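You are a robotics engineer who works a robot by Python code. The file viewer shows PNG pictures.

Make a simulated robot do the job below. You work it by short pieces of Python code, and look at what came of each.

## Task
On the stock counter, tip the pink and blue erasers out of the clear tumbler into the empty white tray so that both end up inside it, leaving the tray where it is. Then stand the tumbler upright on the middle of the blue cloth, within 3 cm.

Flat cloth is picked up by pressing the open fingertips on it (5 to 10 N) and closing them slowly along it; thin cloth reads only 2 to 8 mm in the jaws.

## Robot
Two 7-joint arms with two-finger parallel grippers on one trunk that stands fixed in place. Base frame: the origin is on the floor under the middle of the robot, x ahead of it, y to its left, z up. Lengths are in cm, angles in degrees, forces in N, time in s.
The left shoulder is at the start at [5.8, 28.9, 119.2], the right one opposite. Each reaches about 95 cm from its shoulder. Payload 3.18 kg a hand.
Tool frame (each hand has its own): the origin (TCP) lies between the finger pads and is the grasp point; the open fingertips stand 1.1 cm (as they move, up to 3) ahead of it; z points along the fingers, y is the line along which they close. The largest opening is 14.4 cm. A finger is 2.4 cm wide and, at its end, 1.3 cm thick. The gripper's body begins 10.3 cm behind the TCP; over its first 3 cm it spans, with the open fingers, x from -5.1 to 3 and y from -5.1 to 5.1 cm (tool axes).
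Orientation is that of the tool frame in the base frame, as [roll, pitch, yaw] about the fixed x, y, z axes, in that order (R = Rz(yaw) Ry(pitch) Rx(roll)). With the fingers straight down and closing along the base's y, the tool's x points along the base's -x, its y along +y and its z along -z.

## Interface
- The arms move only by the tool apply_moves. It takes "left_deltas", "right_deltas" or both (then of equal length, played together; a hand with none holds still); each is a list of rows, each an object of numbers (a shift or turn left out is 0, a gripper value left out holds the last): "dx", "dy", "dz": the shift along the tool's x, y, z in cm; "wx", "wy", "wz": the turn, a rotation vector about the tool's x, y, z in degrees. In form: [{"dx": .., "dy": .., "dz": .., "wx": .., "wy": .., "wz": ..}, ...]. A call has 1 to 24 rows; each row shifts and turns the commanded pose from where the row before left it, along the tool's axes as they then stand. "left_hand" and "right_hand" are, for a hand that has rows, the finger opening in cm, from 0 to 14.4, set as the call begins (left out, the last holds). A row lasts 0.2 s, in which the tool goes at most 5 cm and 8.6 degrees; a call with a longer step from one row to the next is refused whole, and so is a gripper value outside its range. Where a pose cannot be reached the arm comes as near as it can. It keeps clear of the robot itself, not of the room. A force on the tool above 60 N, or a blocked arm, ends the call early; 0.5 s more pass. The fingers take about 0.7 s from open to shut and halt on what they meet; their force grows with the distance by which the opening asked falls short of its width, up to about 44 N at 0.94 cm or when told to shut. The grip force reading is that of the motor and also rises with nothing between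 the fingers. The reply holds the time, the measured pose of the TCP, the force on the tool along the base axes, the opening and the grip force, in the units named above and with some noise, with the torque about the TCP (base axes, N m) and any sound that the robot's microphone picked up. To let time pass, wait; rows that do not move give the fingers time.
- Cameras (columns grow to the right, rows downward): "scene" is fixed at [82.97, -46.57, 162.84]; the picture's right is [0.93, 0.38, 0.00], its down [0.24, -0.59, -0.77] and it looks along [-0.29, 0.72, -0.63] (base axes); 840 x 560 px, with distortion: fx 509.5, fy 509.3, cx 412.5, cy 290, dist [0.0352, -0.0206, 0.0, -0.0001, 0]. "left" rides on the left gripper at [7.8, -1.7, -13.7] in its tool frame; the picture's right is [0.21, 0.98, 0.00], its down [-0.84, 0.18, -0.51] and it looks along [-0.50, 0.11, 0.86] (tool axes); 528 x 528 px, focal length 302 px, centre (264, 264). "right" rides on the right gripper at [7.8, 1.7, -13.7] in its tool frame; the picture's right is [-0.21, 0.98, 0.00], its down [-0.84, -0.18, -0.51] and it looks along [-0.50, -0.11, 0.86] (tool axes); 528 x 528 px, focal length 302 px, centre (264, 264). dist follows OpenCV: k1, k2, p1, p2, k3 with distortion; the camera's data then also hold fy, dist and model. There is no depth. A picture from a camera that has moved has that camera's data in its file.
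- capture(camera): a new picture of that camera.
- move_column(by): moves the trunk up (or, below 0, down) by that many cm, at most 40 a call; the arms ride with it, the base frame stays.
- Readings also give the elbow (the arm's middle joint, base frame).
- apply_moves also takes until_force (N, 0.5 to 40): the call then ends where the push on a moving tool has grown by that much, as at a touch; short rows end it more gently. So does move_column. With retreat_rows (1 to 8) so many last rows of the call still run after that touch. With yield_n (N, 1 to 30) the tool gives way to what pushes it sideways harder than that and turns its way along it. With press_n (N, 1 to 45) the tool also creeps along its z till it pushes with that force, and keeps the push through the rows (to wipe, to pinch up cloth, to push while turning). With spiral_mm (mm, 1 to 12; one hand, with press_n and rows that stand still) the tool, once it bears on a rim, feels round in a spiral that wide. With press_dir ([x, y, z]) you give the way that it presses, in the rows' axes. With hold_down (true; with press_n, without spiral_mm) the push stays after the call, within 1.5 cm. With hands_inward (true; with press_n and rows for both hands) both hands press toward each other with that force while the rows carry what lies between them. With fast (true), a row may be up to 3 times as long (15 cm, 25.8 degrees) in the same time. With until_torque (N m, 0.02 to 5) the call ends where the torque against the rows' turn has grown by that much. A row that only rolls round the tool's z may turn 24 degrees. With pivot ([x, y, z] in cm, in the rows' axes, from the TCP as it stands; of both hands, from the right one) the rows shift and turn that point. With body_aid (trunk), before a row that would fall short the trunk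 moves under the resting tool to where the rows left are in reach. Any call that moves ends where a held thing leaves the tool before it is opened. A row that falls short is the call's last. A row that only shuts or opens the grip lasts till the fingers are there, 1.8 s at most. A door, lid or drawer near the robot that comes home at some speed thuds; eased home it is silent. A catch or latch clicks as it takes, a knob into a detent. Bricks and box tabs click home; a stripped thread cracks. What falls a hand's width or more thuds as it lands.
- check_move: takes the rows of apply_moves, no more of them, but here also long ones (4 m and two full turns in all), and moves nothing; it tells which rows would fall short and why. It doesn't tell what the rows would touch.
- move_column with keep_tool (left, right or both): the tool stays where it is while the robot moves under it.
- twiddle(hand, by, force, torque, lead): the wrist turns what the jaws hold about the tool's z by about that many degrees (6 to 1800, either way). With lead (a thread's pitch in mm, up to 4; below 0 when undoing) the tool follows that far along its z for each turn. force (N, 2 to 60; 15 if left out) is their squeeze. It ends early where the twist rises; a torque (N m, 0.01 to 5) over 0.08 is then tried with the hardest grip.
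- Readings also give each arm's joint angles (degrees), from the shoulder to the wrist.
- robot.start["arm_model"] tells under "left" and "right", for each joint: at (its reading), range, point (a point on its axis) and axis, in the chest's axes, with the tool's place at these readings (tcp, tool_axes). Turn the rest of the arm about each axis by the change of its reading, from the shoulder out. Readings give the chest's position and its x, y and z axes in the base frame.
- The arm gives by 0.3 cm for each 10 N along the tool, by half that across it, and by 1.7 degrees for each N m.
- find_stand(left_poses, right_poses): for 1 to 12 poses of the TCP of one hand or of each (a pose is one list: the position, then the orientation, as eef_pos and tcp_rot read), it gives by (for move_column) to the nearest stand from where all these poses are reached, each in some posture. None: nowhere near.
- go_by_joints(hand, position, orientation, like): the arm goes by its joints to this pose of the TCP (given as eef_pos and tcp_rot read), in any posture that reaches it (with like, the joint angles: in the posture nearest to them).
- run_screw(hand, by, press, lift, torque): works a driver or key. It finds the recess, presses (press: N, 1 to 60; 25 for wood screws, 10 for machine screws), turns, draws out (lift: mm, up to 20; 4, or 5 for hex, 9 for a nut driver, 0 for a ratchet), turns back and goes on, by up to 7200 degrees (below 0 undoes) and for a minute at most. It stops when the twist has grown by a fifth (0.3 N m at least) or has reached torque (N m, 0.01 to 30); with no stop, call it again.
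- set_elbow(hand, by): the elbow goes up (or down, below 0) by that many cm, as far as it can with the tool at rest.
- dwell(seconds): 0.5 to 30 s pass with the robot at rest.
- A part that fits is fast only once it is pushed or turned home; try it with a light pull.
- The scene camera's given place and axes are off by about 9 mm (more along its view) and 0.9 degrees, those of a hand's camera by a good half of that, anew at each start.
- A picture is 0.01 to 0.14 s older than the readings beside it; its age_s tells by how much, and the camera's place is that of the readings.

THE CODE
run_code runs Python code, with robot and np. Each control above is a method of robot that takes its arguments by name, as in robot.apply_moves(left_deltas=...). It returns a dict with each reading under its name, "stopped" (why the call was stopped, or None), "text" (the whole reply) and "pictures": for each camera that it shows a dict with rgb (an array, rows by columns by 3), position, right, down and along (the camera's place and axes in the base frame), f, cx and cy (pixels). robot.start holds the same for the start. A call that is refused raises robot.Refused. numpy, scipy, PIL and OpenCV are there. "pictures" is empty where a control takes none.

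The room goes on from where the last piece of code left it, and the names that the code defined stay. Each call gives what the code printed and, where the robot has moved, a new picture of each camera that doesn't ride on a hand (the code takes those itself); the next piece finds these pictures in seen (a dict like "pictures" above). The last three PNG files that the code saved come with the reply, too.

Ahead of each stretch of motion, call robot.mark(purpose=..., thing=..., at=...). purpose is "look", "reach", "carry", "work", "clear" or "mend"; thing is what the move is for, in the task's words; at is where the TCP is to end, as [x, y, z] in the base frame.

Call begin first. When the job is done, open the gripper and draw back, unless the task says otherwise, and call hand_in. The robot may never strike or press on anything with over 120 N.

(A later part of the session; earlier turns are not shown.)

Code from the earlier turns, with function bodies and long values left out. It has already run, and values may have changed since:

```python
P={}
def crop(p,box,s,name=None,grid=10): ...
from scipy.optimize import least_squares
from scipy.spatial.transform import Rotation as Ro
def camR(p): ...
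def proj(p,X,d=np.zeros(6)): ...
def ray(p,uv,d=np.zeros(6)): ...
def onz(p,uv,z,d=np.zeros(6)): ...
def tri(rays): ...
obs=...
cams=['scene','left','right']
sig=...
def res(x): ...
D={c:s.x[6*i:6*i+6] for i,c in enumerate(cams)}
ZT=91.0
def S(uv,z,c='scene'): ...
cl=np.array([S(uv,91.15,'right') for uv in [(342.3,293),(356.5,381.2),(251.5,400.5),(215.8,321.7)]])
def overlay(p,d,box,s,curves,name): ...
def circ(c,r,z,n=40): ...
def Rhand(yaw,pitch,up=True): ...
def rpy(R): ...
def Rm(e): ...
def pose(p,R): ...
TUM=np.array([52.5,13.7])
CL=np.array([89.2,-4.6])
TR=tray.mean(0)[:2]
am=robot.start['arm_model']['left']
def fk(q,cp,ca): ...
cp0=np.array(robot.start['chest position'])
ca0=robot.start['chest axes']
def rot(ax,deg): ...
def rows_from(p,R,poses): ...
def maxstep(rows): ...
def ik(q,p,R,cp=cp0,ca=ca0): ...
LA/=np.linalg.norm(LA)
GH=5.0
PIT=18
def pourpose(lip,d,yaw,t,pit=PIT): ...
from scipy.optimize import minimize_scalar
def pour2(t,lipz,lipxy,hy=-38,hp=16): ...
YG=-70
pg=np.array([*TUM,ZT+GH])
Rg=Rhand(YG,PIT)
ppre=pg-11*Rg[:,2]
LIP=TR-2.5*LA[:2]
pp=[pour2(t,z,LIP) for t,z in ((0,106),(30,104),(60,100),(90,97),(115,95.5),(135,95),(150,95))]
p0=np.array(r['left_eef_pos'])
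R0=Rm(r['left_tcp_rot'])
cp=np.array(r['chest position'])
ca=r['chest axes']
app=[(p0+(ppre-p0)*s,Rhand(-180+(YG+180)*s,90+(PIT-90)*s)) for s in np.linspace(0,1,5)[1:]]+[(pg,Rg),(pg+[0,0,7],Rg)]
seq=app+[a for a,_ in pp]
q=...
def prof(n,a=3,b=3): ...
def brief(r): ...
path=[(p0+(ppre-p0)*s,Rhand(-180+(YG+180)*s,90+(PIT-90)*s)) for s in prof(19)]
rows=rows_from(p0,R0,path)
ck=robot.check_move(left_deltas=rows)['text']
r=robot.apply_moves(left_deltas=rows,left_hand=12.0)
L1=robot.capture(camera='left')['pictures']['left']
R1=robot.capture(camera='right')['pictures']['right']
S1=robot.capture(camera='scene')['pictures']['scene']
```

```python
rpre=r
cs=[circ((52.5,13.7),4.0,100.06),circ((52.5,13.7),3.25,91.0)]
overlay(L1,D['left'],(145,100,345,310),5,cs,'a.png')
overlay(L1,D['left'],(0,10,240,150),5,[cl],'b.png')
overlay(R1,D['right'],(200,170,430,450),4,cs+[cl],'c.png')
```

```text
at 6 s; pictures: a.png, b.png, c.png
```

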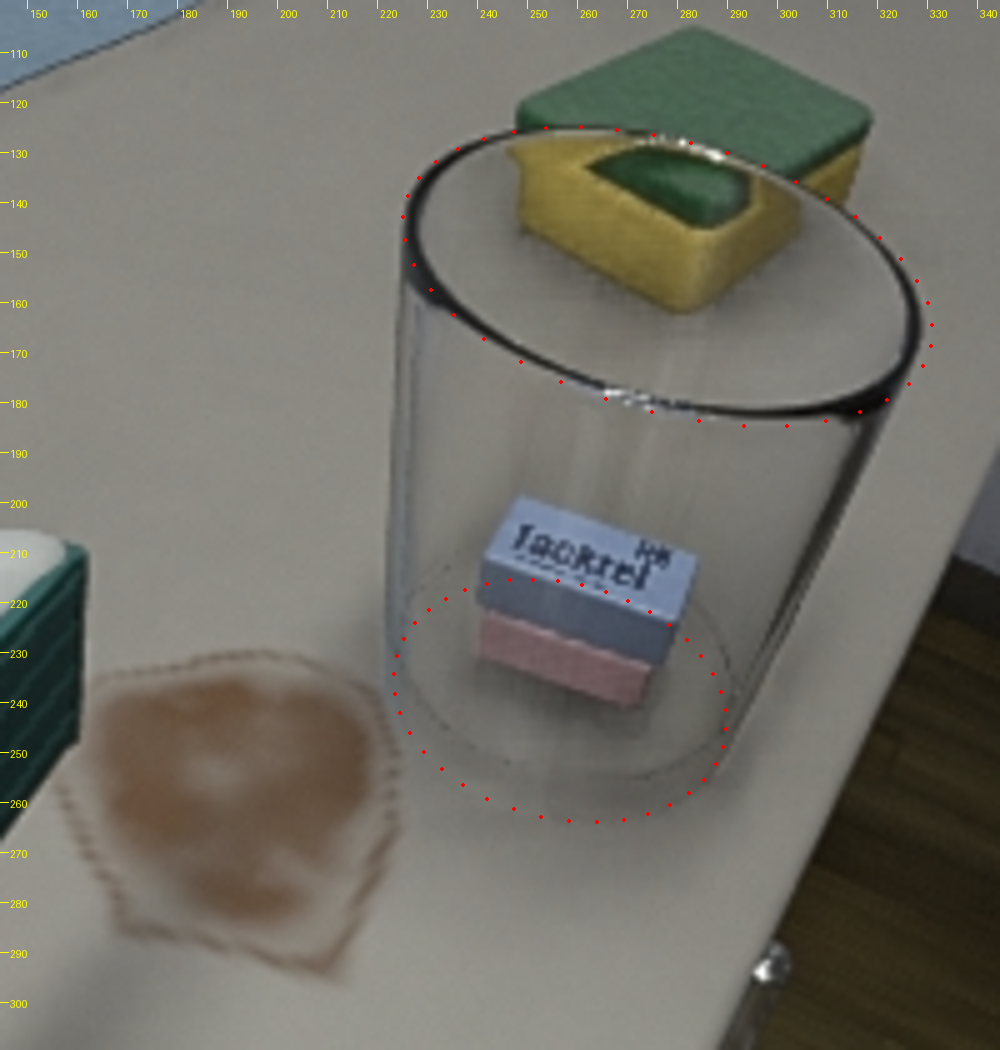

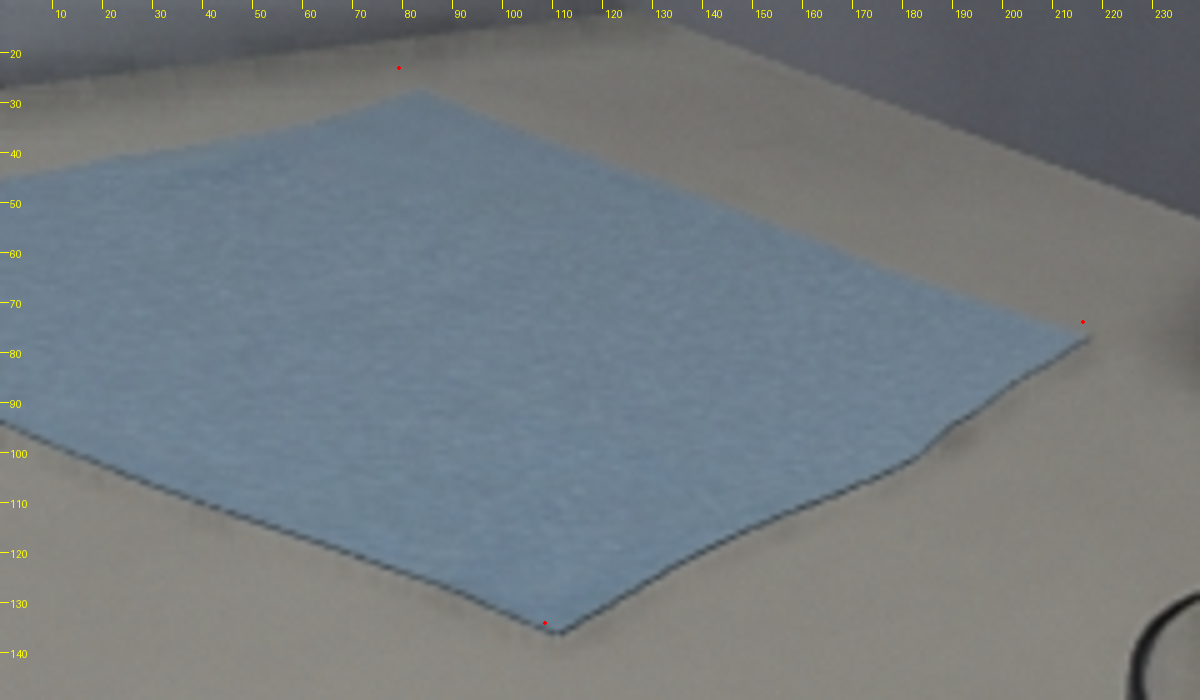

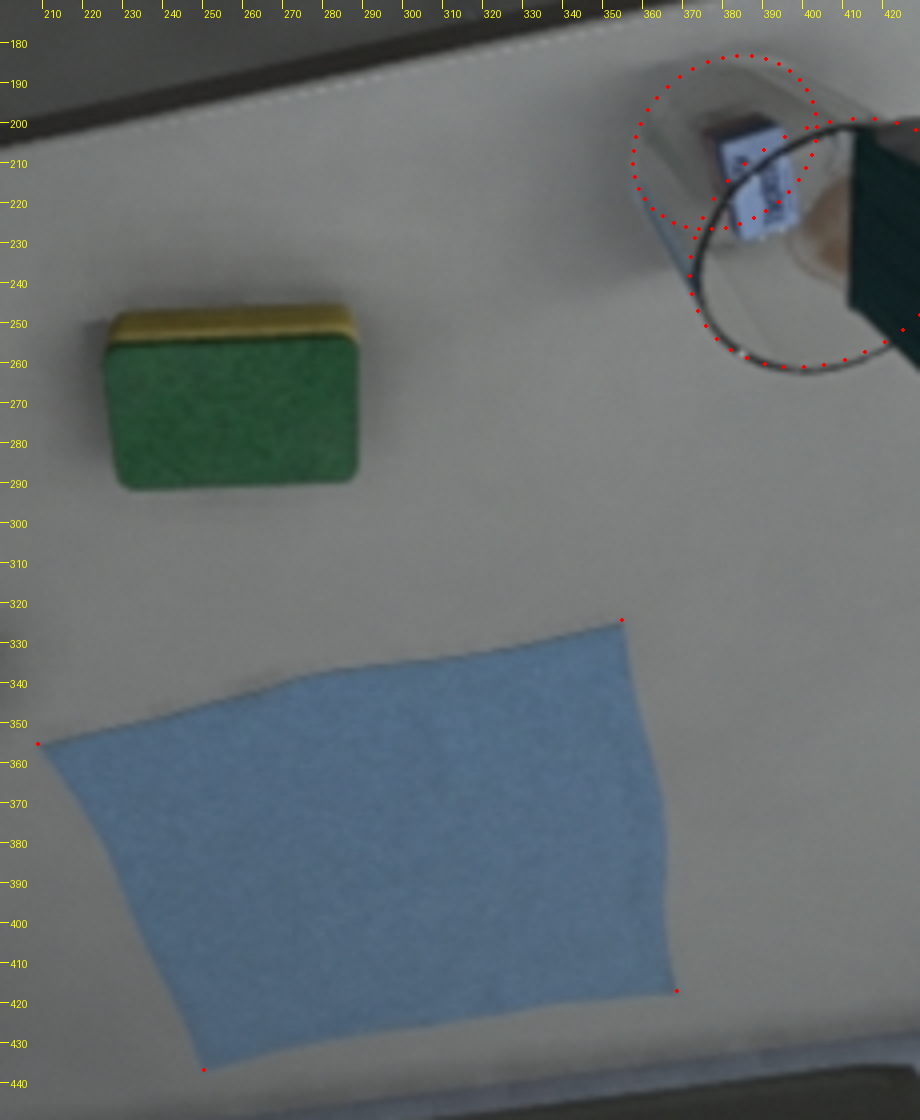

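```python
V={'scene':(P['scene'],'scene'),'left':(P['left'],'left'),'right':(P['right'],'right'),'L1':(L1,'left'),'R1':(R1,'right')}
obs['clothA'].update(L1=(111.3,136),R1=(355.3,324.8))
obs['clothB'].update(R1=(369,417.7))
obs['clothC']={'right':(251.5,400.5),'R1':(250.7,437.3),'L1':(84,27.3)}
obs['clothD']={'right':(215.8,321.7),'R1':(209.3,355.8),'L1':(217.5,76.8)}
obs['eras'].update(L1=(262.3,210.5),R1=(389.3,215.3))
obs['stain'].update(L1=(188,254))
obs['rim'].update(L1=(276.3,151.3))
def bundle():
    names=list(obs);vs=[v for v in V if v!='scene'];n0=18+6*len(vs)
    x0=np.concatenate([np.zeros(n0)]+[tri([ray(V[c][0],uv) for c,uv in obs[k].items()])[0] for k in names])
    def un(x):
        Dc={c:x[6*i:6*i+6] for i,c in enumerate(cams)}
        E={v:x[18+6*i:24+6*i] for i,v in enumerate(vs)};E['scene']=np.zeros(6)
        return Dc,E,{k:x[n0+3*i:n0+3+3*i] for i,k in enumerate(names)}
    def res(x):
        Dc,E,X=un(x);r=[Dc[c]/sig[c] for c in cams]+[E[v]/np.array([.12,.12,.12,.12,.12,.12]) for v in vs]
        for k in names:
            for c,uv in obs[k].items(): r.append((proj(V[c][0],X[k],Dc[V[c][1]]+E[c])-uv)/.7)
        r.append([(X['clothA'][2]-X[k][2])/.1 for k in ('clothB','clothC','clothD')]+[(X['clothA'][2]-X['stain'][2]-.15)/.1,(X['lid1'][2]-X['lid2'][2])/.15,(X['trayNLtop'][2]-X['trayNRtop'][2])/.15])
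        return np.concatenate(r)
    s=least_squares(res,x0);Dc,E,X=un(s.x);print(s.cost,Dc)
    C=np.sqrt(np.diag(np.linalg.inv(s.jac.T@s.jac)))
    for i,k in enumerate(names): print(k,X[k],C[n0+3*i:n0+3+3*i])
    return Dc,E,X
D,E,X=bundle()
print('cloth',np.mean([X['cloth'+k] for k in 'ABCD'],0))
zt=(X['trayNLtop'][2]+X['trayNRtop'][2])/2
tray=np.array([S(uv,zt) for uv in [(439,246),(481.3,261.5),(519,223),(479.5,210.2)]]);print(tray,tray.mean(0))
pc_=np.array(rpre['left_eef_pos']);Rc_=Rm(rpre['left_tcp_rot'])
print('cam in scene',proj(P['scene'],L1['position'],D['scene']),'tcp',proj(P['scene'],pc_,D['scene']))
rp=np.array([onz(L1,u,X['rim'][2],D['left']+E['L1'])[:2] for u in [(225.5,145),(258,124.7),(300,133.3),(328.8,164),(298,183.2),(250,172),(235,129.5),(320,147)]])
f=least_squares(lambda x:np.linalg.norm(rp-x[:2],axis=1)-x[2],[52,13,4]);print(f.x,f.fun)
```

```text
11.772184434035474 {'scene': array([-0.4 ,  0.04, -0.42, -0.27, -0.51,  0.52]), 'left': array([ 0.21,  0.07, -0.26,  0.16, -0.31, -0.09]), 'right': array([ 0.05,  0.25,  0.46,  0.37, -0.02,  0.28])}
clothA [74.28  8.42 90.92] [0.31 0.21 0.29]
clothB [102.7    9.67  90.95] [0.47 0.27 0.31]
rim [52.61 13.56 99.92] [0.21 0.19 0.25]
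eras [52.62 13.58 94.24] [0.21 0.19 0.27]
stain [56.75 18.94 90.76] [0.23 0.19 0.3 ]
trayNLtop [49.66 48.74 93.11] [0.29 0.31 0.41]
trayNRtop [61.04 46.38 93.15] [0.33 0.3  0.41]
traydot [59.71 46.54 92.02] [0.32 0.31 0.43]
ink1 [79.19 48.19 91.93] [0.41 0.35 0.43]
ink2 [85.42 48.11 92.07] [0.44 0.36 0.43]
ink3 [85.45 58.33 91.91] [0.47 0.43 0.47]
ink4 [79.14 58.33 91.79] [0.43 0.42 0.47]
lid1 [93.07 47.66 91.23] [0.48 0.37 0.43]
lid2 [93.06 58.71 91.26] [0.5  0.43 0.44]
knob [79.95 63.25 96.69] [0.44 0.44 0.45]
clothC [104.51 -18.42  90.93] [0.58 0.41 0.31]
clothD [ 76.14 -19.77  90.91] [0.37 0.37 0.3 ]
cloth [89.41 -5.02 90.93]
[[49.75 48.71 93.13]
 [60.96 46.31 93.13]
 [65.26 65.63 93.13]
 [54.12 68.16 93.13]] [57.52 57.21 93.13]
cam in scene [403.26 208.42] tcp [393.62 287.67]
[52.55 13.35  4.04] [-0.04 -0.01  0.1  -0.07  0.03  0.05 -0.03 -0.03]
at 6 s; pictures: none, as the robot has not moved
```

```python
ZT=90.8;TUM=np.array([52.6,13.45]);TR=tray.mean(0)[:2];CL=np.array([89.15,-4.85]);HT=9.1
pg=np.array([*TUM,ZT+GH])
def cur(r): return np.array(r['left_eef_pos']),Rm(r['left_tcp_rot'])
def slerp(Ra,Rb,s): return Ra@Ro.from_rotvec(Ro.from_matrix(Ra.T@Rb).as_rotvec()*s).as_matrix()
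p,R=cur(rpre)
rows=rows_from(p,R,[(p+(pg-p)*s,slerp(R,Rg,s)) for s in prof(7,1,3)]);print(maxstep(rows))
robot.mark(purpose='reach',thing='clear tumbler',at=[float(v) for v in pg])
r=robot.apply_moves(left_deltas=rows);brief(r)
assert r['stopped'] is None and np.linalg.norm(cur(r)[0]-pg)<.6 and np.linalg.norm(r['left_contact_force'])<4
r=robot.apply_moves(left_deltas=[{'dx':0}],left_hand=6.8);brief(r)
def look():
    return [robot.capture(camera=c)['pictures'][c] for c in ('left','right','scene')]
L2,R2,S2=look()
crop(L2,(0,0,528,528),2,'a.png',50);crop(S2,(300,190,500,390),5,'c.png',20)
```

```text
(np.float64(2.244527126144837), np.float64(0.044721359549995794))
stopped None
clock: 8.2
left_eef_pos: [52.43, 13.42, 95.87]
left_tcp_rot: [179.9, -72.1, -70.0]
left_contact_force: [0.4, -0.3, 0.6]
left_moment: [-0.03, -0.04, 0.02]
left_finger_gap: 12.01
left_grasp_force: 0.1
left_joint angles: [89.3, 72.1, -82.6, 130.1, -67.2, 22.9, -44.5]
left_elbow: [24.01, 62.57, 105.25]
left joints allow a turn about the tool's z of: [130.0, -310.0]
trunk travel left (down, up): [-17.2, 19.7]
chest position: [8.17, -0.08, 109.3]
chest axes: [[0.9692, 0.0, -0.2463], [0.0, 1.0, 0.0], [0.2463, 0.0, 0.9692]]
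stopped None
clock: 9.2
left_eef_pos: [52.45, 13.43, 95.87]
left_tcp_rot: [-180.0, -72.2, -70.0]
left_contact_force: [0.8, -0.2, 1.1]
left_mean force: [0.25, 0.04, 0.42]
left_moment: [-0.07, -0.04, 0.04]
left_finger_gap: 7.36
left_grasp_force: 24.4
left_joint angles: [89.2, 72.1, -82.6, 130.1, -67.2, 22.8, -44.4]
left_elbow: [23.76, 62.46, 105.38]
left joints allow a turn about the tool's z of: [130.0, -310.0]
trunk travel left (down, up): [-17.2, 19.7]
chest position: [8.19, -0.08, 109.3]
chest axes: [[0.9692, 0.0, -0.2465], [0.0, 1.0, 0.0], [0.2465, 0.0, 0.9692]]
at 9 s; pictures: scene, a.png, c.png
```

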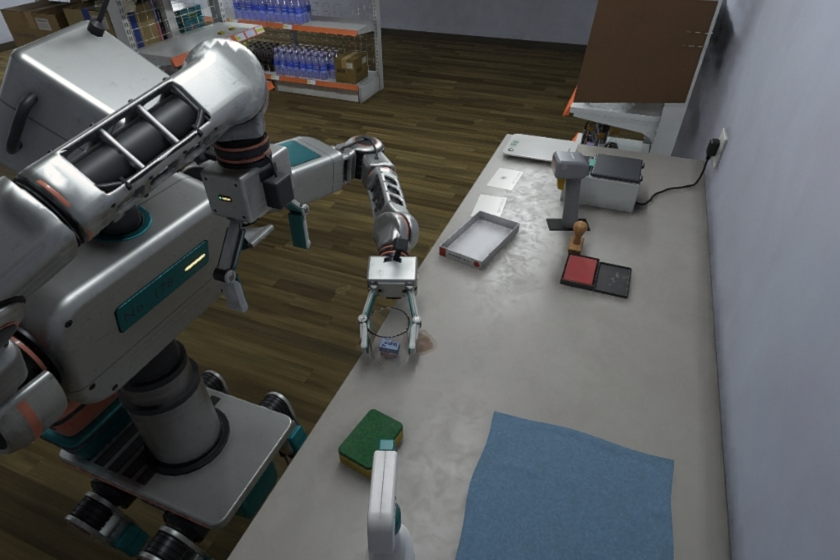

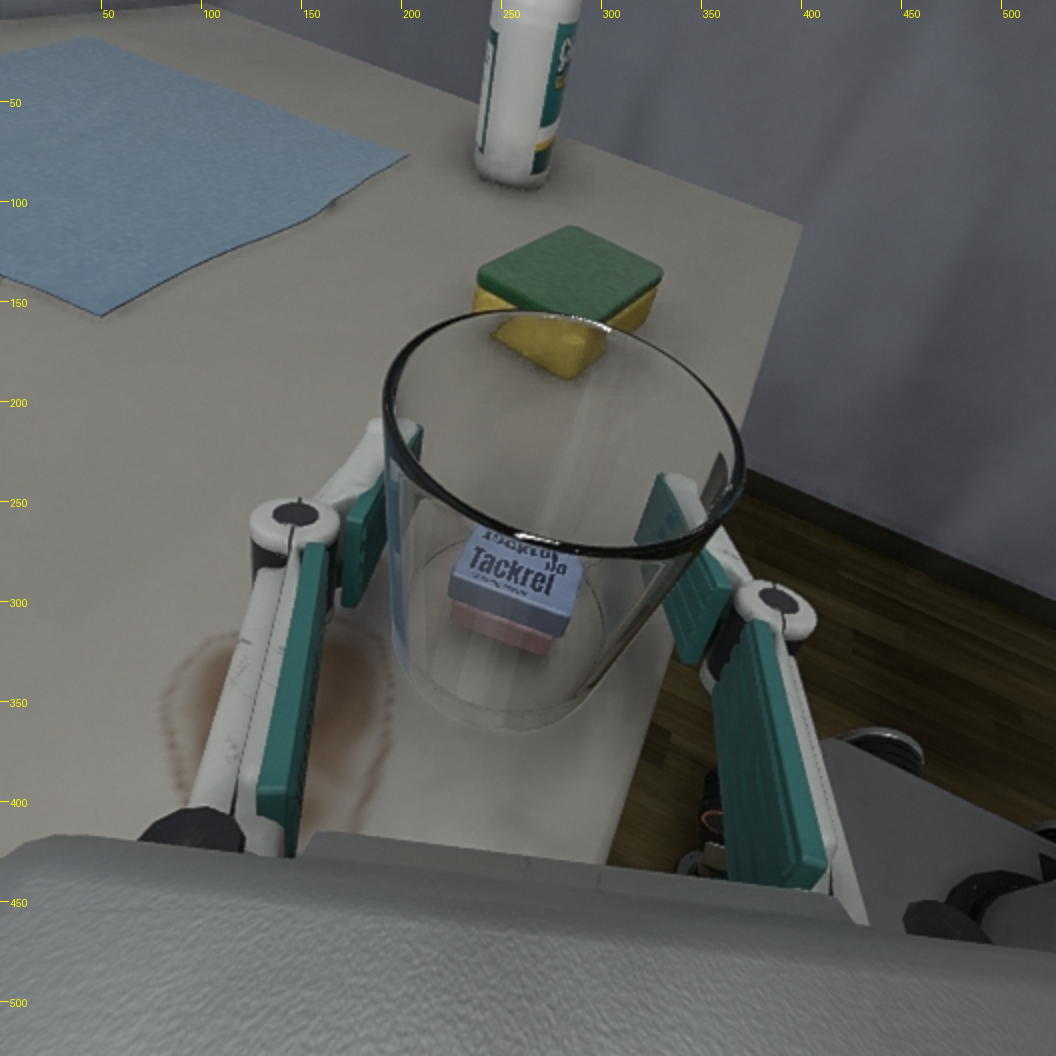

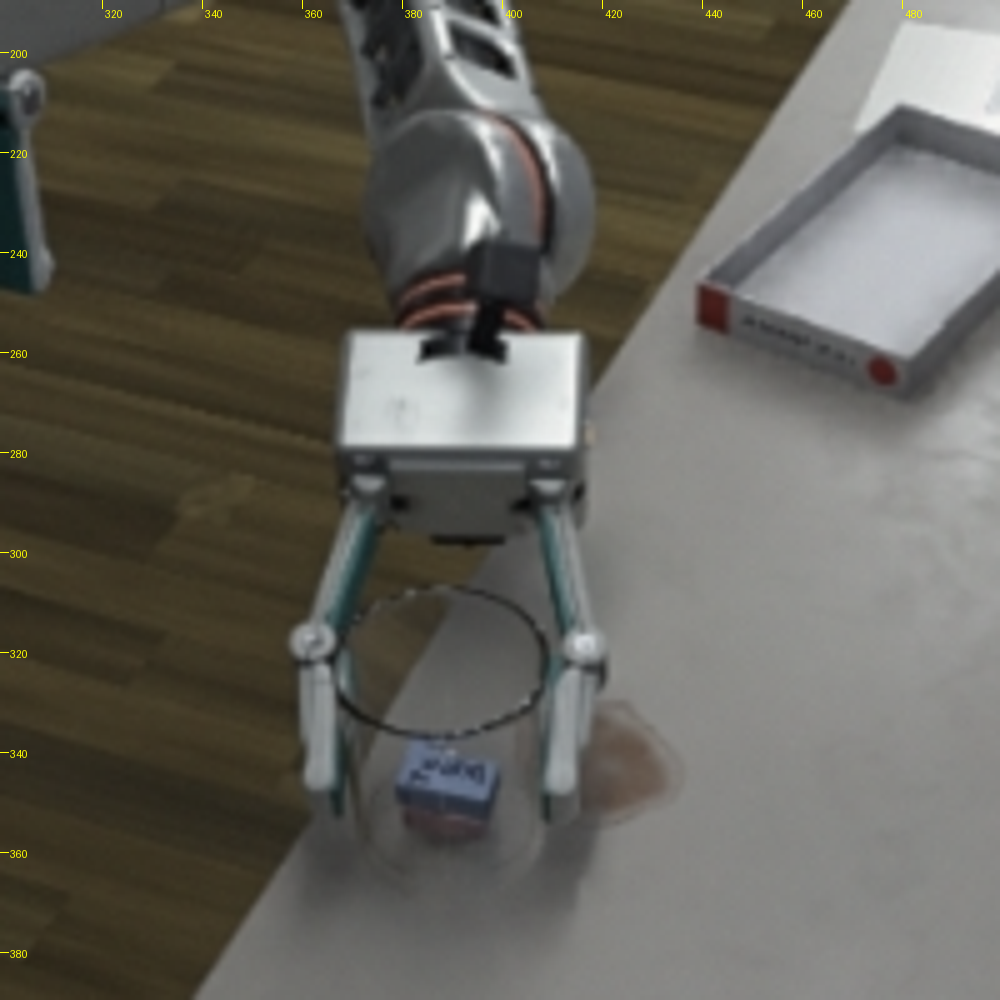

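```python
rgr=r;pgm,Rgm=cur(r)
from scipy.interpolate import PchipInterpolator as PI
yf=PI([0,30,60,90,115,135,155],[-38,-27,-10,7,17,22,25])
zf=PI([0,30,60,90,110,125,135,145,155],[104.5,103,99.8,96.6,95.2,94.7,95.0,96.3,98.5])
LIP=TR-3.5*LA[:2]
def pour(t): return pourpose([*LIP,float(zf(t))],LA,float(yf(t)),t)
import itertools
def box(xs,ys,zs): return np.array(list(itertools.product(np.linspace(*xs,5),np.linspace(*ys,5),np.linspace(*zs,5))))
Cr=np.array([[.21,.98,0],[-.84,.18,-.51],[-.5,.11,.86]])
parts={'body':box((-5.1,3),(-5.1,5.1),(-18,-10.3)),'cam':box((-1.8,1.8),(-1.8,1.8),(-3.2,0.2))@Cr+[7.8,-1.7,-13.7],
 'fing':np.vstack([box((-1.3,1.3),(-5.9,5.9),(-10,-2)),box((-1.2,1.2),(-5,5),(-2,2.7))]),'wrist':box((-5.5,5.5),(-5.5,5.5),(-30,-21)),
 'cup':np.vstack([circ((0,0),3.3+.7*h/HT,h-GH) for h in np.linspace(0,HT,6)])@Rg}
SA=np.array([LA[1],-LA[0],0])
def clear(p,R):
    o={}
    for k,v in parts.items():
        w=v@R.T+p
        dc=np.hypot(np.maximum(47-w[:,0],0),np.maximum(w[:,2]-ZT,0)).min()
        e=w-[*TR,0]
        dt=np.linalg.norm(np.stack([np.maximum(abs(e@LA)-10,0),np.maximum(abs(e@SA)-5.8,0),np.maximum(w[:,2]-93.4,0)]),axis=0).min()
        o[k]=(round(float(dc),1),round(float(dt),1))
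    return o
for t in (0,30,45,60,75,90,100,110,120,130,135,140,145,150): print(t,pour(t)[0],clear(*pour(t)))
def bez(P_,s):
    P_=[np.array(a,float) for a in P_]
    while len(P_)>1: P_=[a*(1-s)+b*s for a,b in zip(P_[:-1],P_[1:])]
    return P_[0]
def arc(P_,ss):
    u=np.linspace(0,1,400);pts=np.array([bez(P_,a) for a in u]);L=np.r_[0,np.cumsum(np.linalg.norm(np.diff(pts,axis=0),axis=1))]
    return [bez(P_,np.interp(s*L[-1],L,u)) for s in ss]
pe=pour(0)[0];ss=prof(15,3,3)
carry=[(a,Rhand(YG+(-38-YG)*s,PIT)) for a,s in zip(arc([pg,pg+[0,0,9],pe+[-2,-25,1.5],pe],ss),ss)]
ts1=np.array([4,10,17,24,31,38,45,52,59]);ts2=np.r_[np.arange(66,101,7),105,110,114,118,121,124,127,130,133,135]
rows1=rows_from(pg,Rg,carry+[pour(t) for t in ts1]);rows2=rows_from(*pour(59),[pour(t) for t in ts2])
print(maxstep(rows1),maxstep(rows2),len(rows1),len(rows2))
print(min(min(min(v) for v in clear(*a).values()) for a in carry[2:]))
print(robot.check_move(left_deltas=rows_from(pg,Rg,carry[2::3]+[pour(t) for t in (20,40,60,80,100,120,135,150)]))['text'])
```

```text
0 [ 55.92  49.88 100.4 ] {'body': (7.9, 5.8), 'cam': (19.6, 17.4), 'fing': (7.6, 5.0), 'wrist': (11.9, 14.0), 'cup': (4.6, 2.0)}
30 [ 55.59  48.4  101.45] {'body': (5.3, 4.8), 'cam': (16.3, 14.6), 'fing': (6.8, 4.2), 'wrist': (10.5, 14.3), 'cup': (4.7, 2.1)}
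45 [ 55.55  48.19 101.47] {'body': (5.1, 5.5), 'cam': (14.6, 13.3), 'fing': (5.9, 3.3), 'wrist': (12.0, 15.2), 'cup': (4.8, 2.2)}
60 [ 55.59  48.36 101.21] {'body': (6.1, 6.5), 'cam': (13.2, 11.6), 'fing': (5.0, 2.4), 'wrist': (13.5, 15.9), 'cup': (5.1, 3.0)}
75 [ 55.71  48.91 100.92] {'body': (7.7, 7.1), 'cam': (11.5, 9.7), 'fing': (4.5, 1.9), 'wrist': (13.5, 15.8), 'cup': (5.6, 3.4)}
90 [ 55.9   49.78 100.6 ] {'body': (7.9, 6.8), 'cam': (9.3, 7.9), 'fing': (4.1, 1.5), 'wrist': (12.9, 15.5), 'cup': (5.8, 3.2)}
100 [ 56.06  50.52 100.45] {'body': (7.5, 6.6), 'cam': (7.8, 6.7), 'fing': (3.9, 1.3), 'wrist': (12.1, 15.0), 'cup': (5.0, 2.4)}
110 [ 56.24  51.36 100.36] {'body': (7.1, 6.3), 'cam': (6.1, 5.5), 'fing': (4.0, 1.4), 'wrist': (11.0, 14.4), 'cup': (4.4, 1.8)}
120 [ 56.44  52.27 100.29] {'body': (6.6, 6.0), 'cam': (4.1, 4.4), 'fing': (4.3, 1.7), 'wrist': (9.7, 13.3), 'cup': (4.0, 1.4)}
130 [ 56.65  53.23 100.49] {'body': (6.3, 5.7), 'cam': (2.4, 3.0), 'fing': (5.1, 2.5), 'wrist': (8.4, 12.0), 'cup': (4.0, 1.4)}
135 [ 56.76  53.72 100.73] {'body': (6.2, 5.7), 'cam': (1.6, 2.4), 'fing': (5.6, 3.0), 'wrist': (7.8, 11.4), 'cup': (4.2, 1.6)}
140 [ 56.87  54.21 101.22] {'body': (6.4, 5.8), 'cam': (1.2, 2.0), 'fing': (6.5, 3.9), 'wrist': (7.5, 11.0), 'cup': (4.7, 2.1)}
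145 [ 56.97  54.69 101.95] {'body': (6.8, 6.1), 'cam': (1.0, 1.8), 'fing': (7.4, 4.8), 'wrist': (7.2, 10.7), 'cup': (5.5, 2.9)}
150 [ 57.08  55.17 102.82] {'body': (7.4, 6.5), 'cam': (1.0, 1.7), 'fing': (8.5, 5.9), 'wrist': (6.9, 10.5), 'cup': (6.5, 3.9)}
(np.float64(3.345830415606864), np.float64(8.178519469928528)) (np.float64(0.899528865573529), np.float64(11.944567976281101)) 24 15
2.0
every row is in reach
at 9 s; pictures: scene
```

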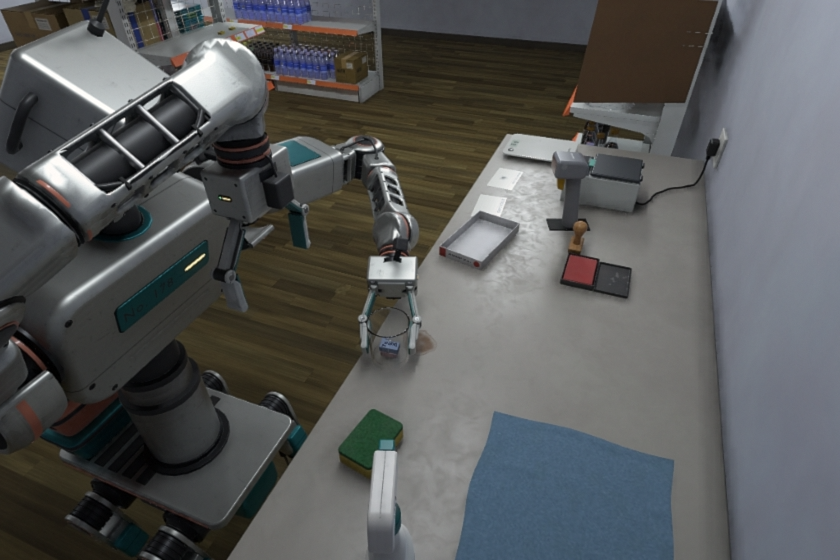

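```python
zf=PI([0,30,60,90,110,125,135,145,155],[106,103.4,100.1,97.0,95.4,94.7,95.2,96.8,99])
ss=np.r_[prof(17,3,5),np.ones(7)]
tt=np.r_[np.zeros(12),70*prof(12,2,1)]
pe=pour(0)[0]
base=arc([pg,pg+[0,0,9],pe+[-2,-25,0.5],pe],ss)
path=[]
for a,s,t in zip(base,ss,tt):
    pp_,Rp_=pour(t)
    path.append((a+pp_-pe,rot([0,0,1],(YG+38)*(1-s))@Rp_))
rows=rows_from(pg,Rg,path);print(maxstep(rows),[min(min(v) for v in clear(*a).values()) for a in path])
ck=robot.check_move(left_deltas=rows)['text'];print(ck)
assert 'every row' in ck and maxstep(rows)[1]<8.6
robot.mark(purpose='carry',thing='clear tumbler with the erasers, to the white tray',at=[float(v) for v in path[-1][0]])
r=robot.apply_moves(left_deltas=rows);brief(r);print(path[-1][0],rpy(path[-1][1]))
L3,R3,S3=look()
crop(L3,(0,0,528,528),2,'a.png',50);crop(S3,(370,120,570,320),5,'c.png',20)
```

```text
(np.float64(3.0958117852996168), np.float64(7.792821000125692)) [0.8, 2.3, 4.3, 5.8, 6.4, 6.7, 6.8, 6.7, 6.6, 6.5, 6.2, 4.2, 3.5, 3.2, 2.9, 2.6, 2.5, 2.5, 2.4, 2.5, 2.8, 2.7, 2.5, 2.4]
every row is in reach
stopped stopped in row 8 (left hand): the held thing left the tool; the commanded pose is now the measured one
clock: 11.2
left_eef_pos: [54.02, 28.83, 102.59]
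left_tcp_rot: [179.9, -72.0, -54.5]
left_contact_force: [-0.1, 0.2, 0.5]
left_moment: [-0.02, -0.02, -0.02]
left_finger_gap: 6.77
left_grasp_force: 0.0
left_joint angles: [92.1, 93.4, -75.5, 129.0, -52.8, 31.3, -53.8]
left_elbow: [11.51, 65.32, 109.36]
left joints allow a turn about the tool's z of: [120.0, -230.0]
trunk travel left (down, up): [-17.2, 19.7]
chest position: [8.18, -0.09, 109.29]
chest axes: [[0.9692, 0.0, -0.2464], [0.0, 1.0, 0.0001], [0.2464, -0.0001, 0.9692]]
stopped in row 8 (left hand): the held thing left the tool; the commanded pose is now the measured one
[ 55.66  48.69 101.38] [104.11 -16.48  59.05]
at 11 s; pictures: scene, a.png, c.png
```

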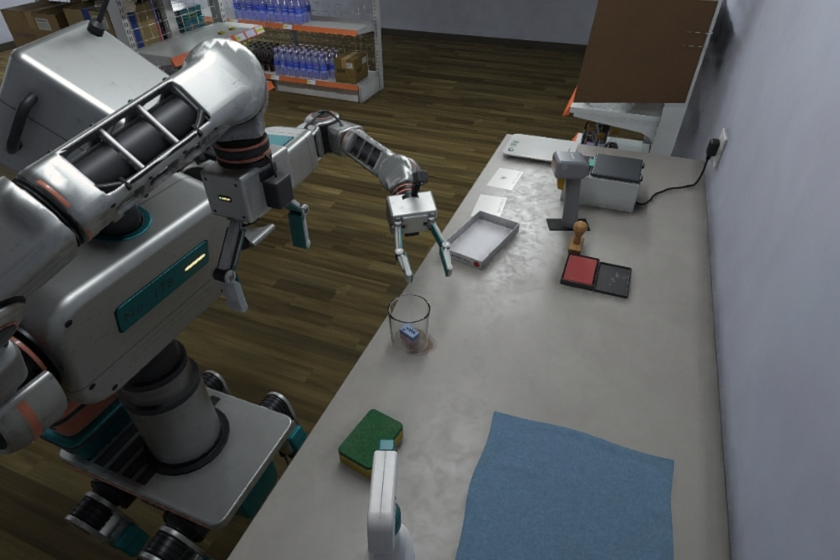

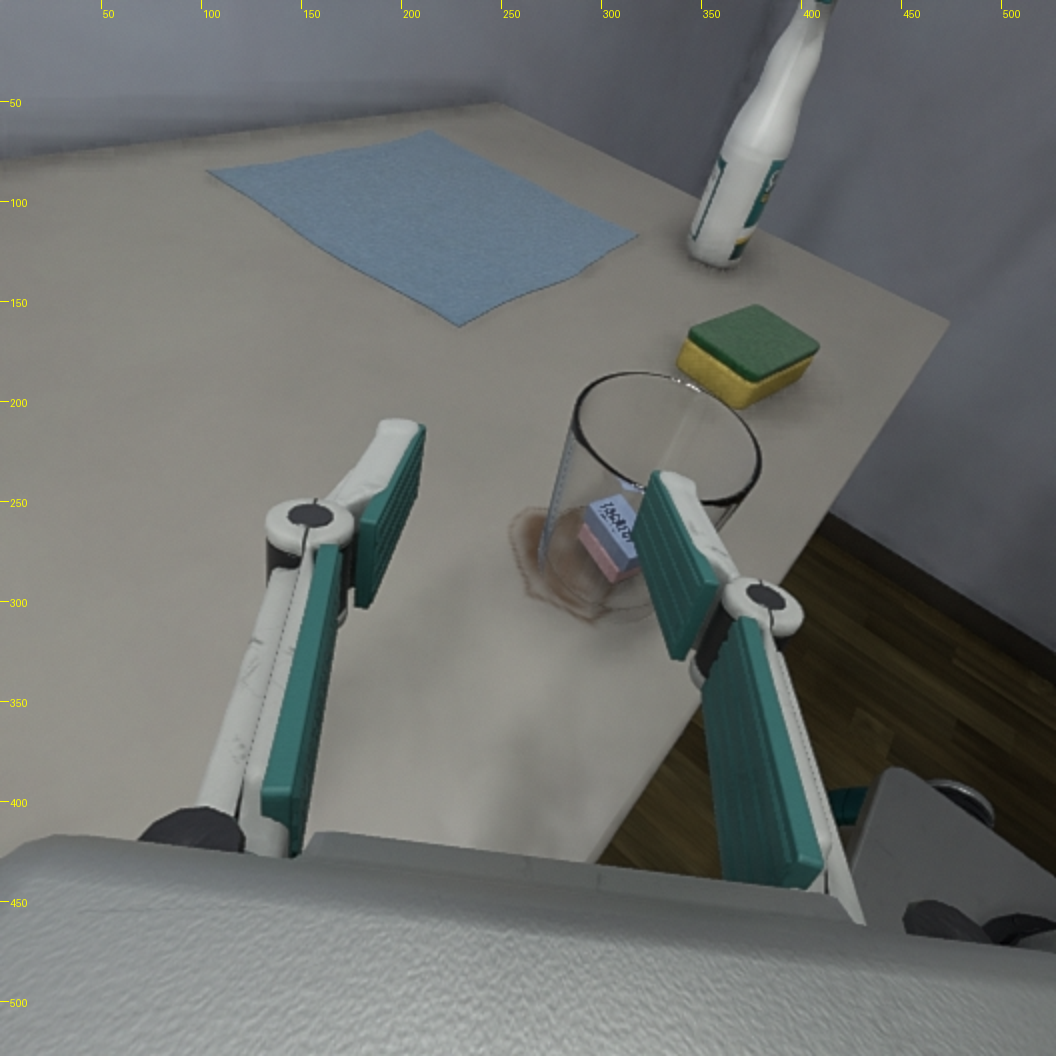

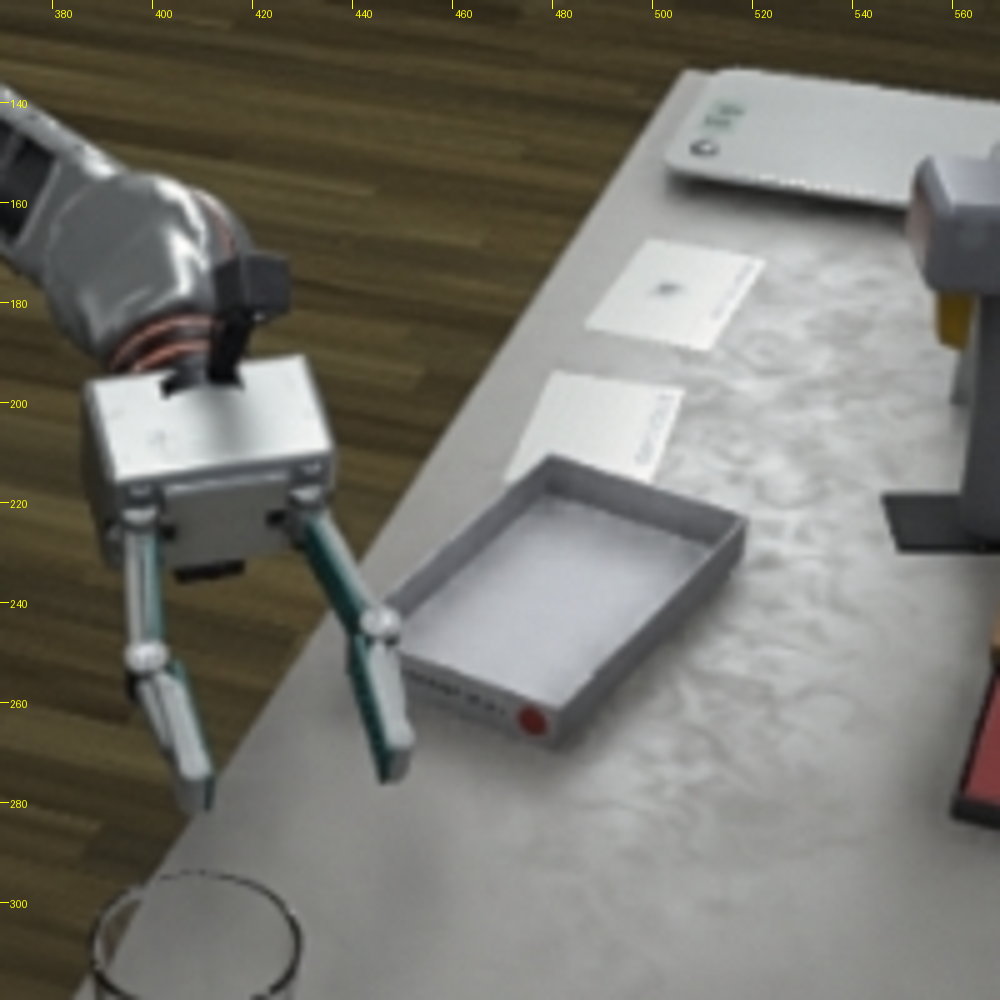

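```python
rsl=r
L3,R3,S3=look()
rp=np.array([onz(L3,u,99.92,D['left'])[:2] for u in [(286,207),(318,185.5),(380.5,230),(355,252.5),(355,196.5),(298,231)]])
f=least_squares(lambda x:np.linalg.norm(rp-x[:2],axis=1)-x[2],[52,13,4]);print(f.x,f.fun)
print(S((408.8,308),99.92))
c=f.x[:2];cs=[circ(c,4.0,99.92),circ(c,3.3,ZT)]
overlay(L3,D['left'],(240,165,400,325),6,cs,'a.png')
overlay(R3,D['right'],(370,150,528,310),6,cs,'b.png')
overlay(S3,D['scene'],(360,275,460,365),10,cs,'c.png')
```

```text
[54.43 18.17  4.05] [-0.06 -0.01 -0.07  0.03  0.06  0.04]
[54.57 18.31 99.92]
at 11 s; pictures: a.png, b.png, c.png
```

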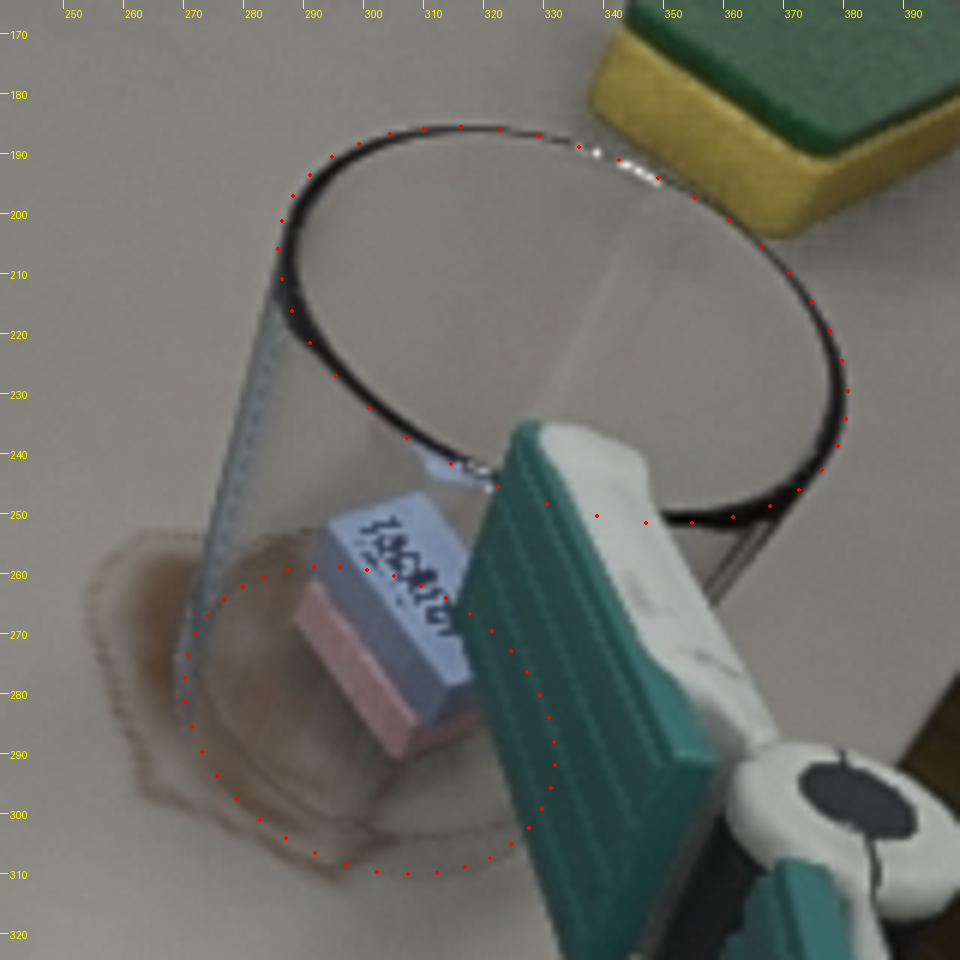

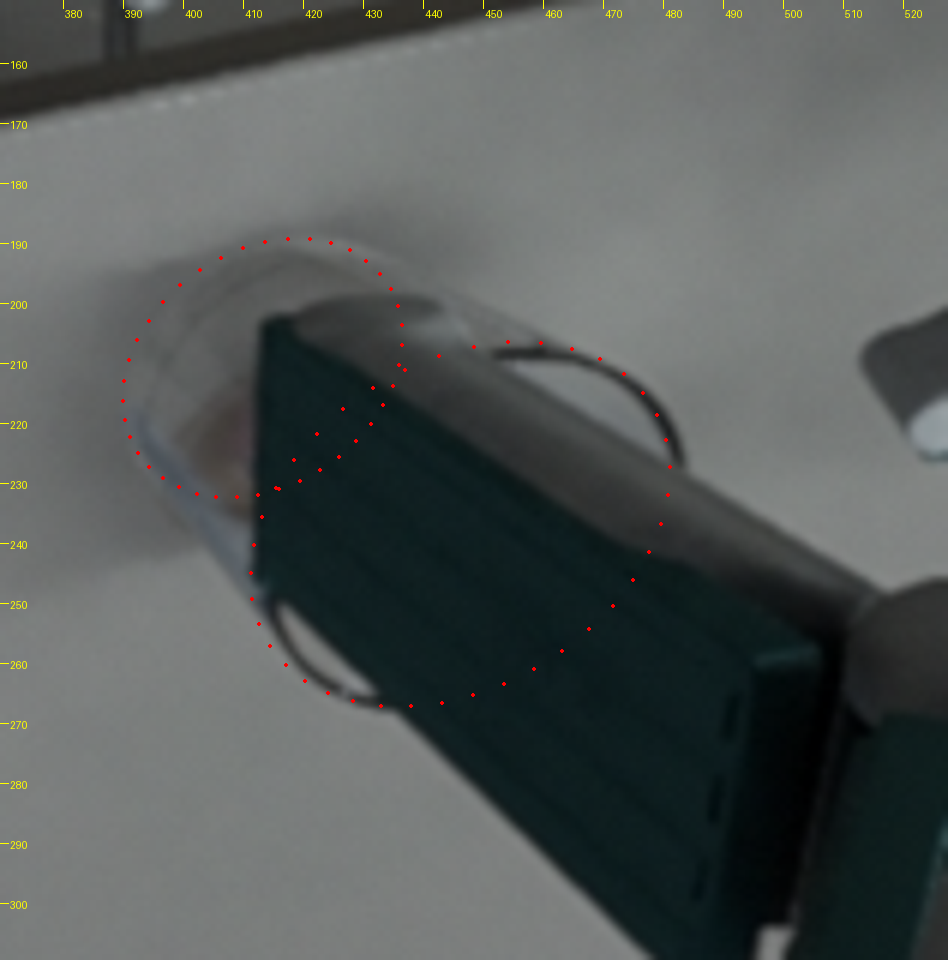

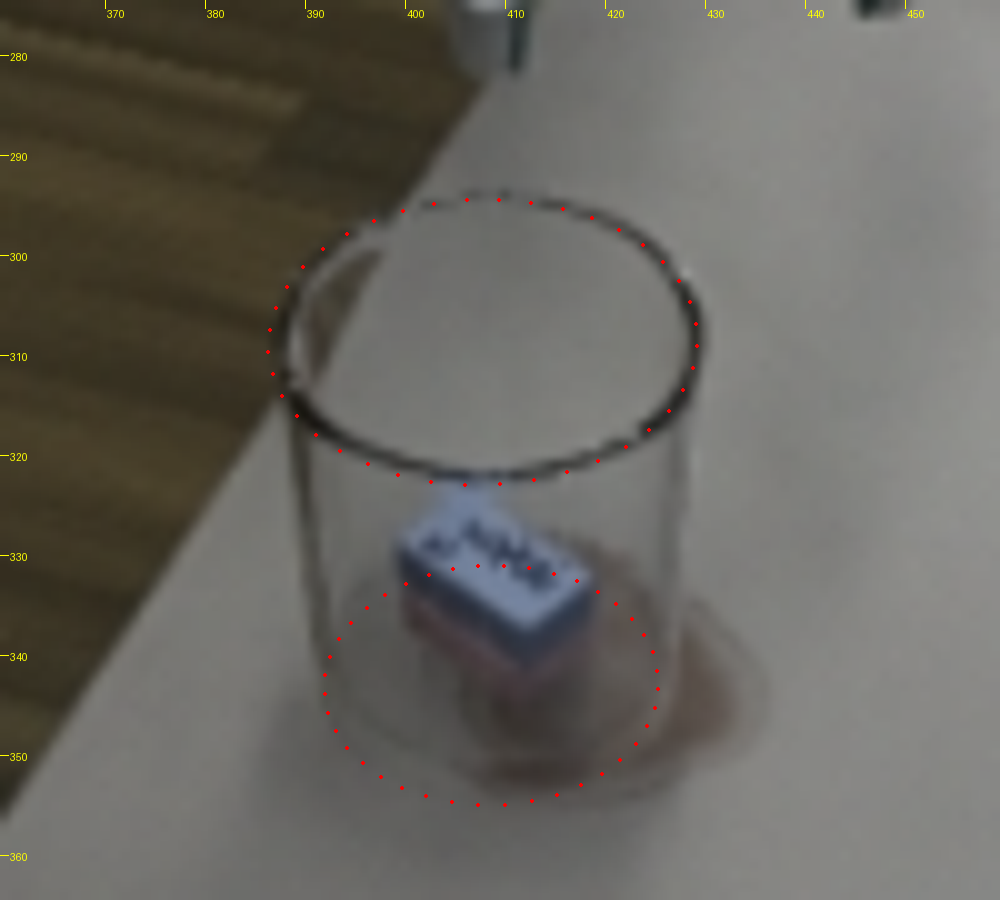

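```python
TUM=np.array([54.5,18.22]);YG=-70;Rg=Rhand(YG,PIT);DEEP=0.7
fw=lambda y:np.array([np.cos(np.radians(y)),np.sin(np.radians(y)),0])
pg=np.array([*TUM,ZT+GH])+DEEP*fw(YG)
p,R=cur(rsl);ss=prof(10,3,3)
path=[(a,slerp(R,Rg,min(1,s*1.6))) for a,s in zip(arc([p,pg-9.5*Rg[:,2],pg-7*Rg[:,2],pg],ss),ss)]
def fclear(p,R,g):
    w=np.vstack([box((-1.2,1.2),(sg*g/2,sg*(g/2+1.3)),(-3,2.5)) for sg in (1,-1)])@R.T+p
    return round(float(np.hypot(np.maximum(np.linalg.norm(w[:,:2]-TUM,axis=1)-4.05,0),np.maximum(w[:,2]-99.95,0)).min()),1)
print([fclear(*a,6.8) for a in path],[fclear(*a,12) for a in path])
rows=rows_from(p,R,path);print(maxstep(rows))
assert min(fclear(*a,12) for a in path)>1.5 and min(fclear(*a,6.8) for a in path[:3])>1
robot.mark(purpose='mend',thing='clear tumbler',at=[float(v) for v in pg])
r=robot.apply_moves(left_deltas=rows,left_hand=12);brief(r)
assert r['stopped'] is None and np.linalg.norm(cur(r)[0]-pg)<.6 and np.linalg.norm(r['left_contact_force'])<4
r=robot.apply_moves(left_deltas=[{'dx':0}],left_hand=6.2);brief(r);rgr=r
L4,R4,S4=look()
import time;time.sleep(1.0)
rr=robot.capture(camera='left');L4b=rr['pictures']['left'];print(rr['text'])
crop(L4,(100,120,440,420),3,'a.png',50);crop(L4b,(100,120,440,420),3,'b.png',50);crop(S4,(310,180,510,380),5,'c.png',20)
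```

```text
[2.9, 2.5, 1.9, 0.9, 0.1, 0.0, 0.0, 0.0, 0.0, 0.0] [2.9, 2.7, 2.5, 2.4, 2.2, 2.0, 1.9, 1.9, 1.9, 2.0]
(np.float64(1.9997103040190596), np.float64(3.5211247634811236))
stopped None
clock: 13.7
left_eef_pos: [54.74, 17.4, 95.85]
left_tcp_rot: [180.0, -72.2, -70.1]
left_contact_force: [0.7, -0.7, -0.1]
left_moment: [-0.02, -0.04, -0.02]
left_finger_gap: 12.0
left_grasp_force: 0.0
left_joint angles: [88.1, 74.9, -81.1, 124.0, -51.4, 29.4, -64.8]
left_elbow: [22.17, 63.37, 106.05]
left joints allow a turn about the tool's z of: [110.0, -290.0]
trunk travel left (down, up): [-17.2, 19.7]
chest position: [8.19, -0.08, 109.29]
chest axes: [[0.9691, 0.0, -0.2466], [0.0, 1.0, 0.0], [0.2466, 0.0, 0.9691]]
stopped None
clock: 14.6
left_eef_pos: [54.72, 17.39, 95.84]
left_tcp_rot: [179.7, -72.0, -69.9]
left_contact_force: [-0.7, 0.5, 0.7]
left_mean force: [-0.12, 0.11, 0.05]
left_moment: [0.03, -0.01, 0.0]
left_finger_gap: 7.45
left_grasp_force: 43.1
left_joint angles: [88.1, 74.9, -81.1, 124.0, -51.4, 29.4, -64.7]
left_elbow: [22.17, 63.37, 106.05]
left joints allow a turn about the tool's z of: [110.0, -290.0]
trunk travel left (down, up): [-17.2, 19.7]
chest position: [8.18, -0.08, 109.29]
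chest axes: [[0.9692, 0.0, -0.2465], [0.0, 1.0, 0.0], [0.2465, 0.0, 0.9692]]
taken
at 15 s; pictures: scene, a.png, b.png, c.png
```

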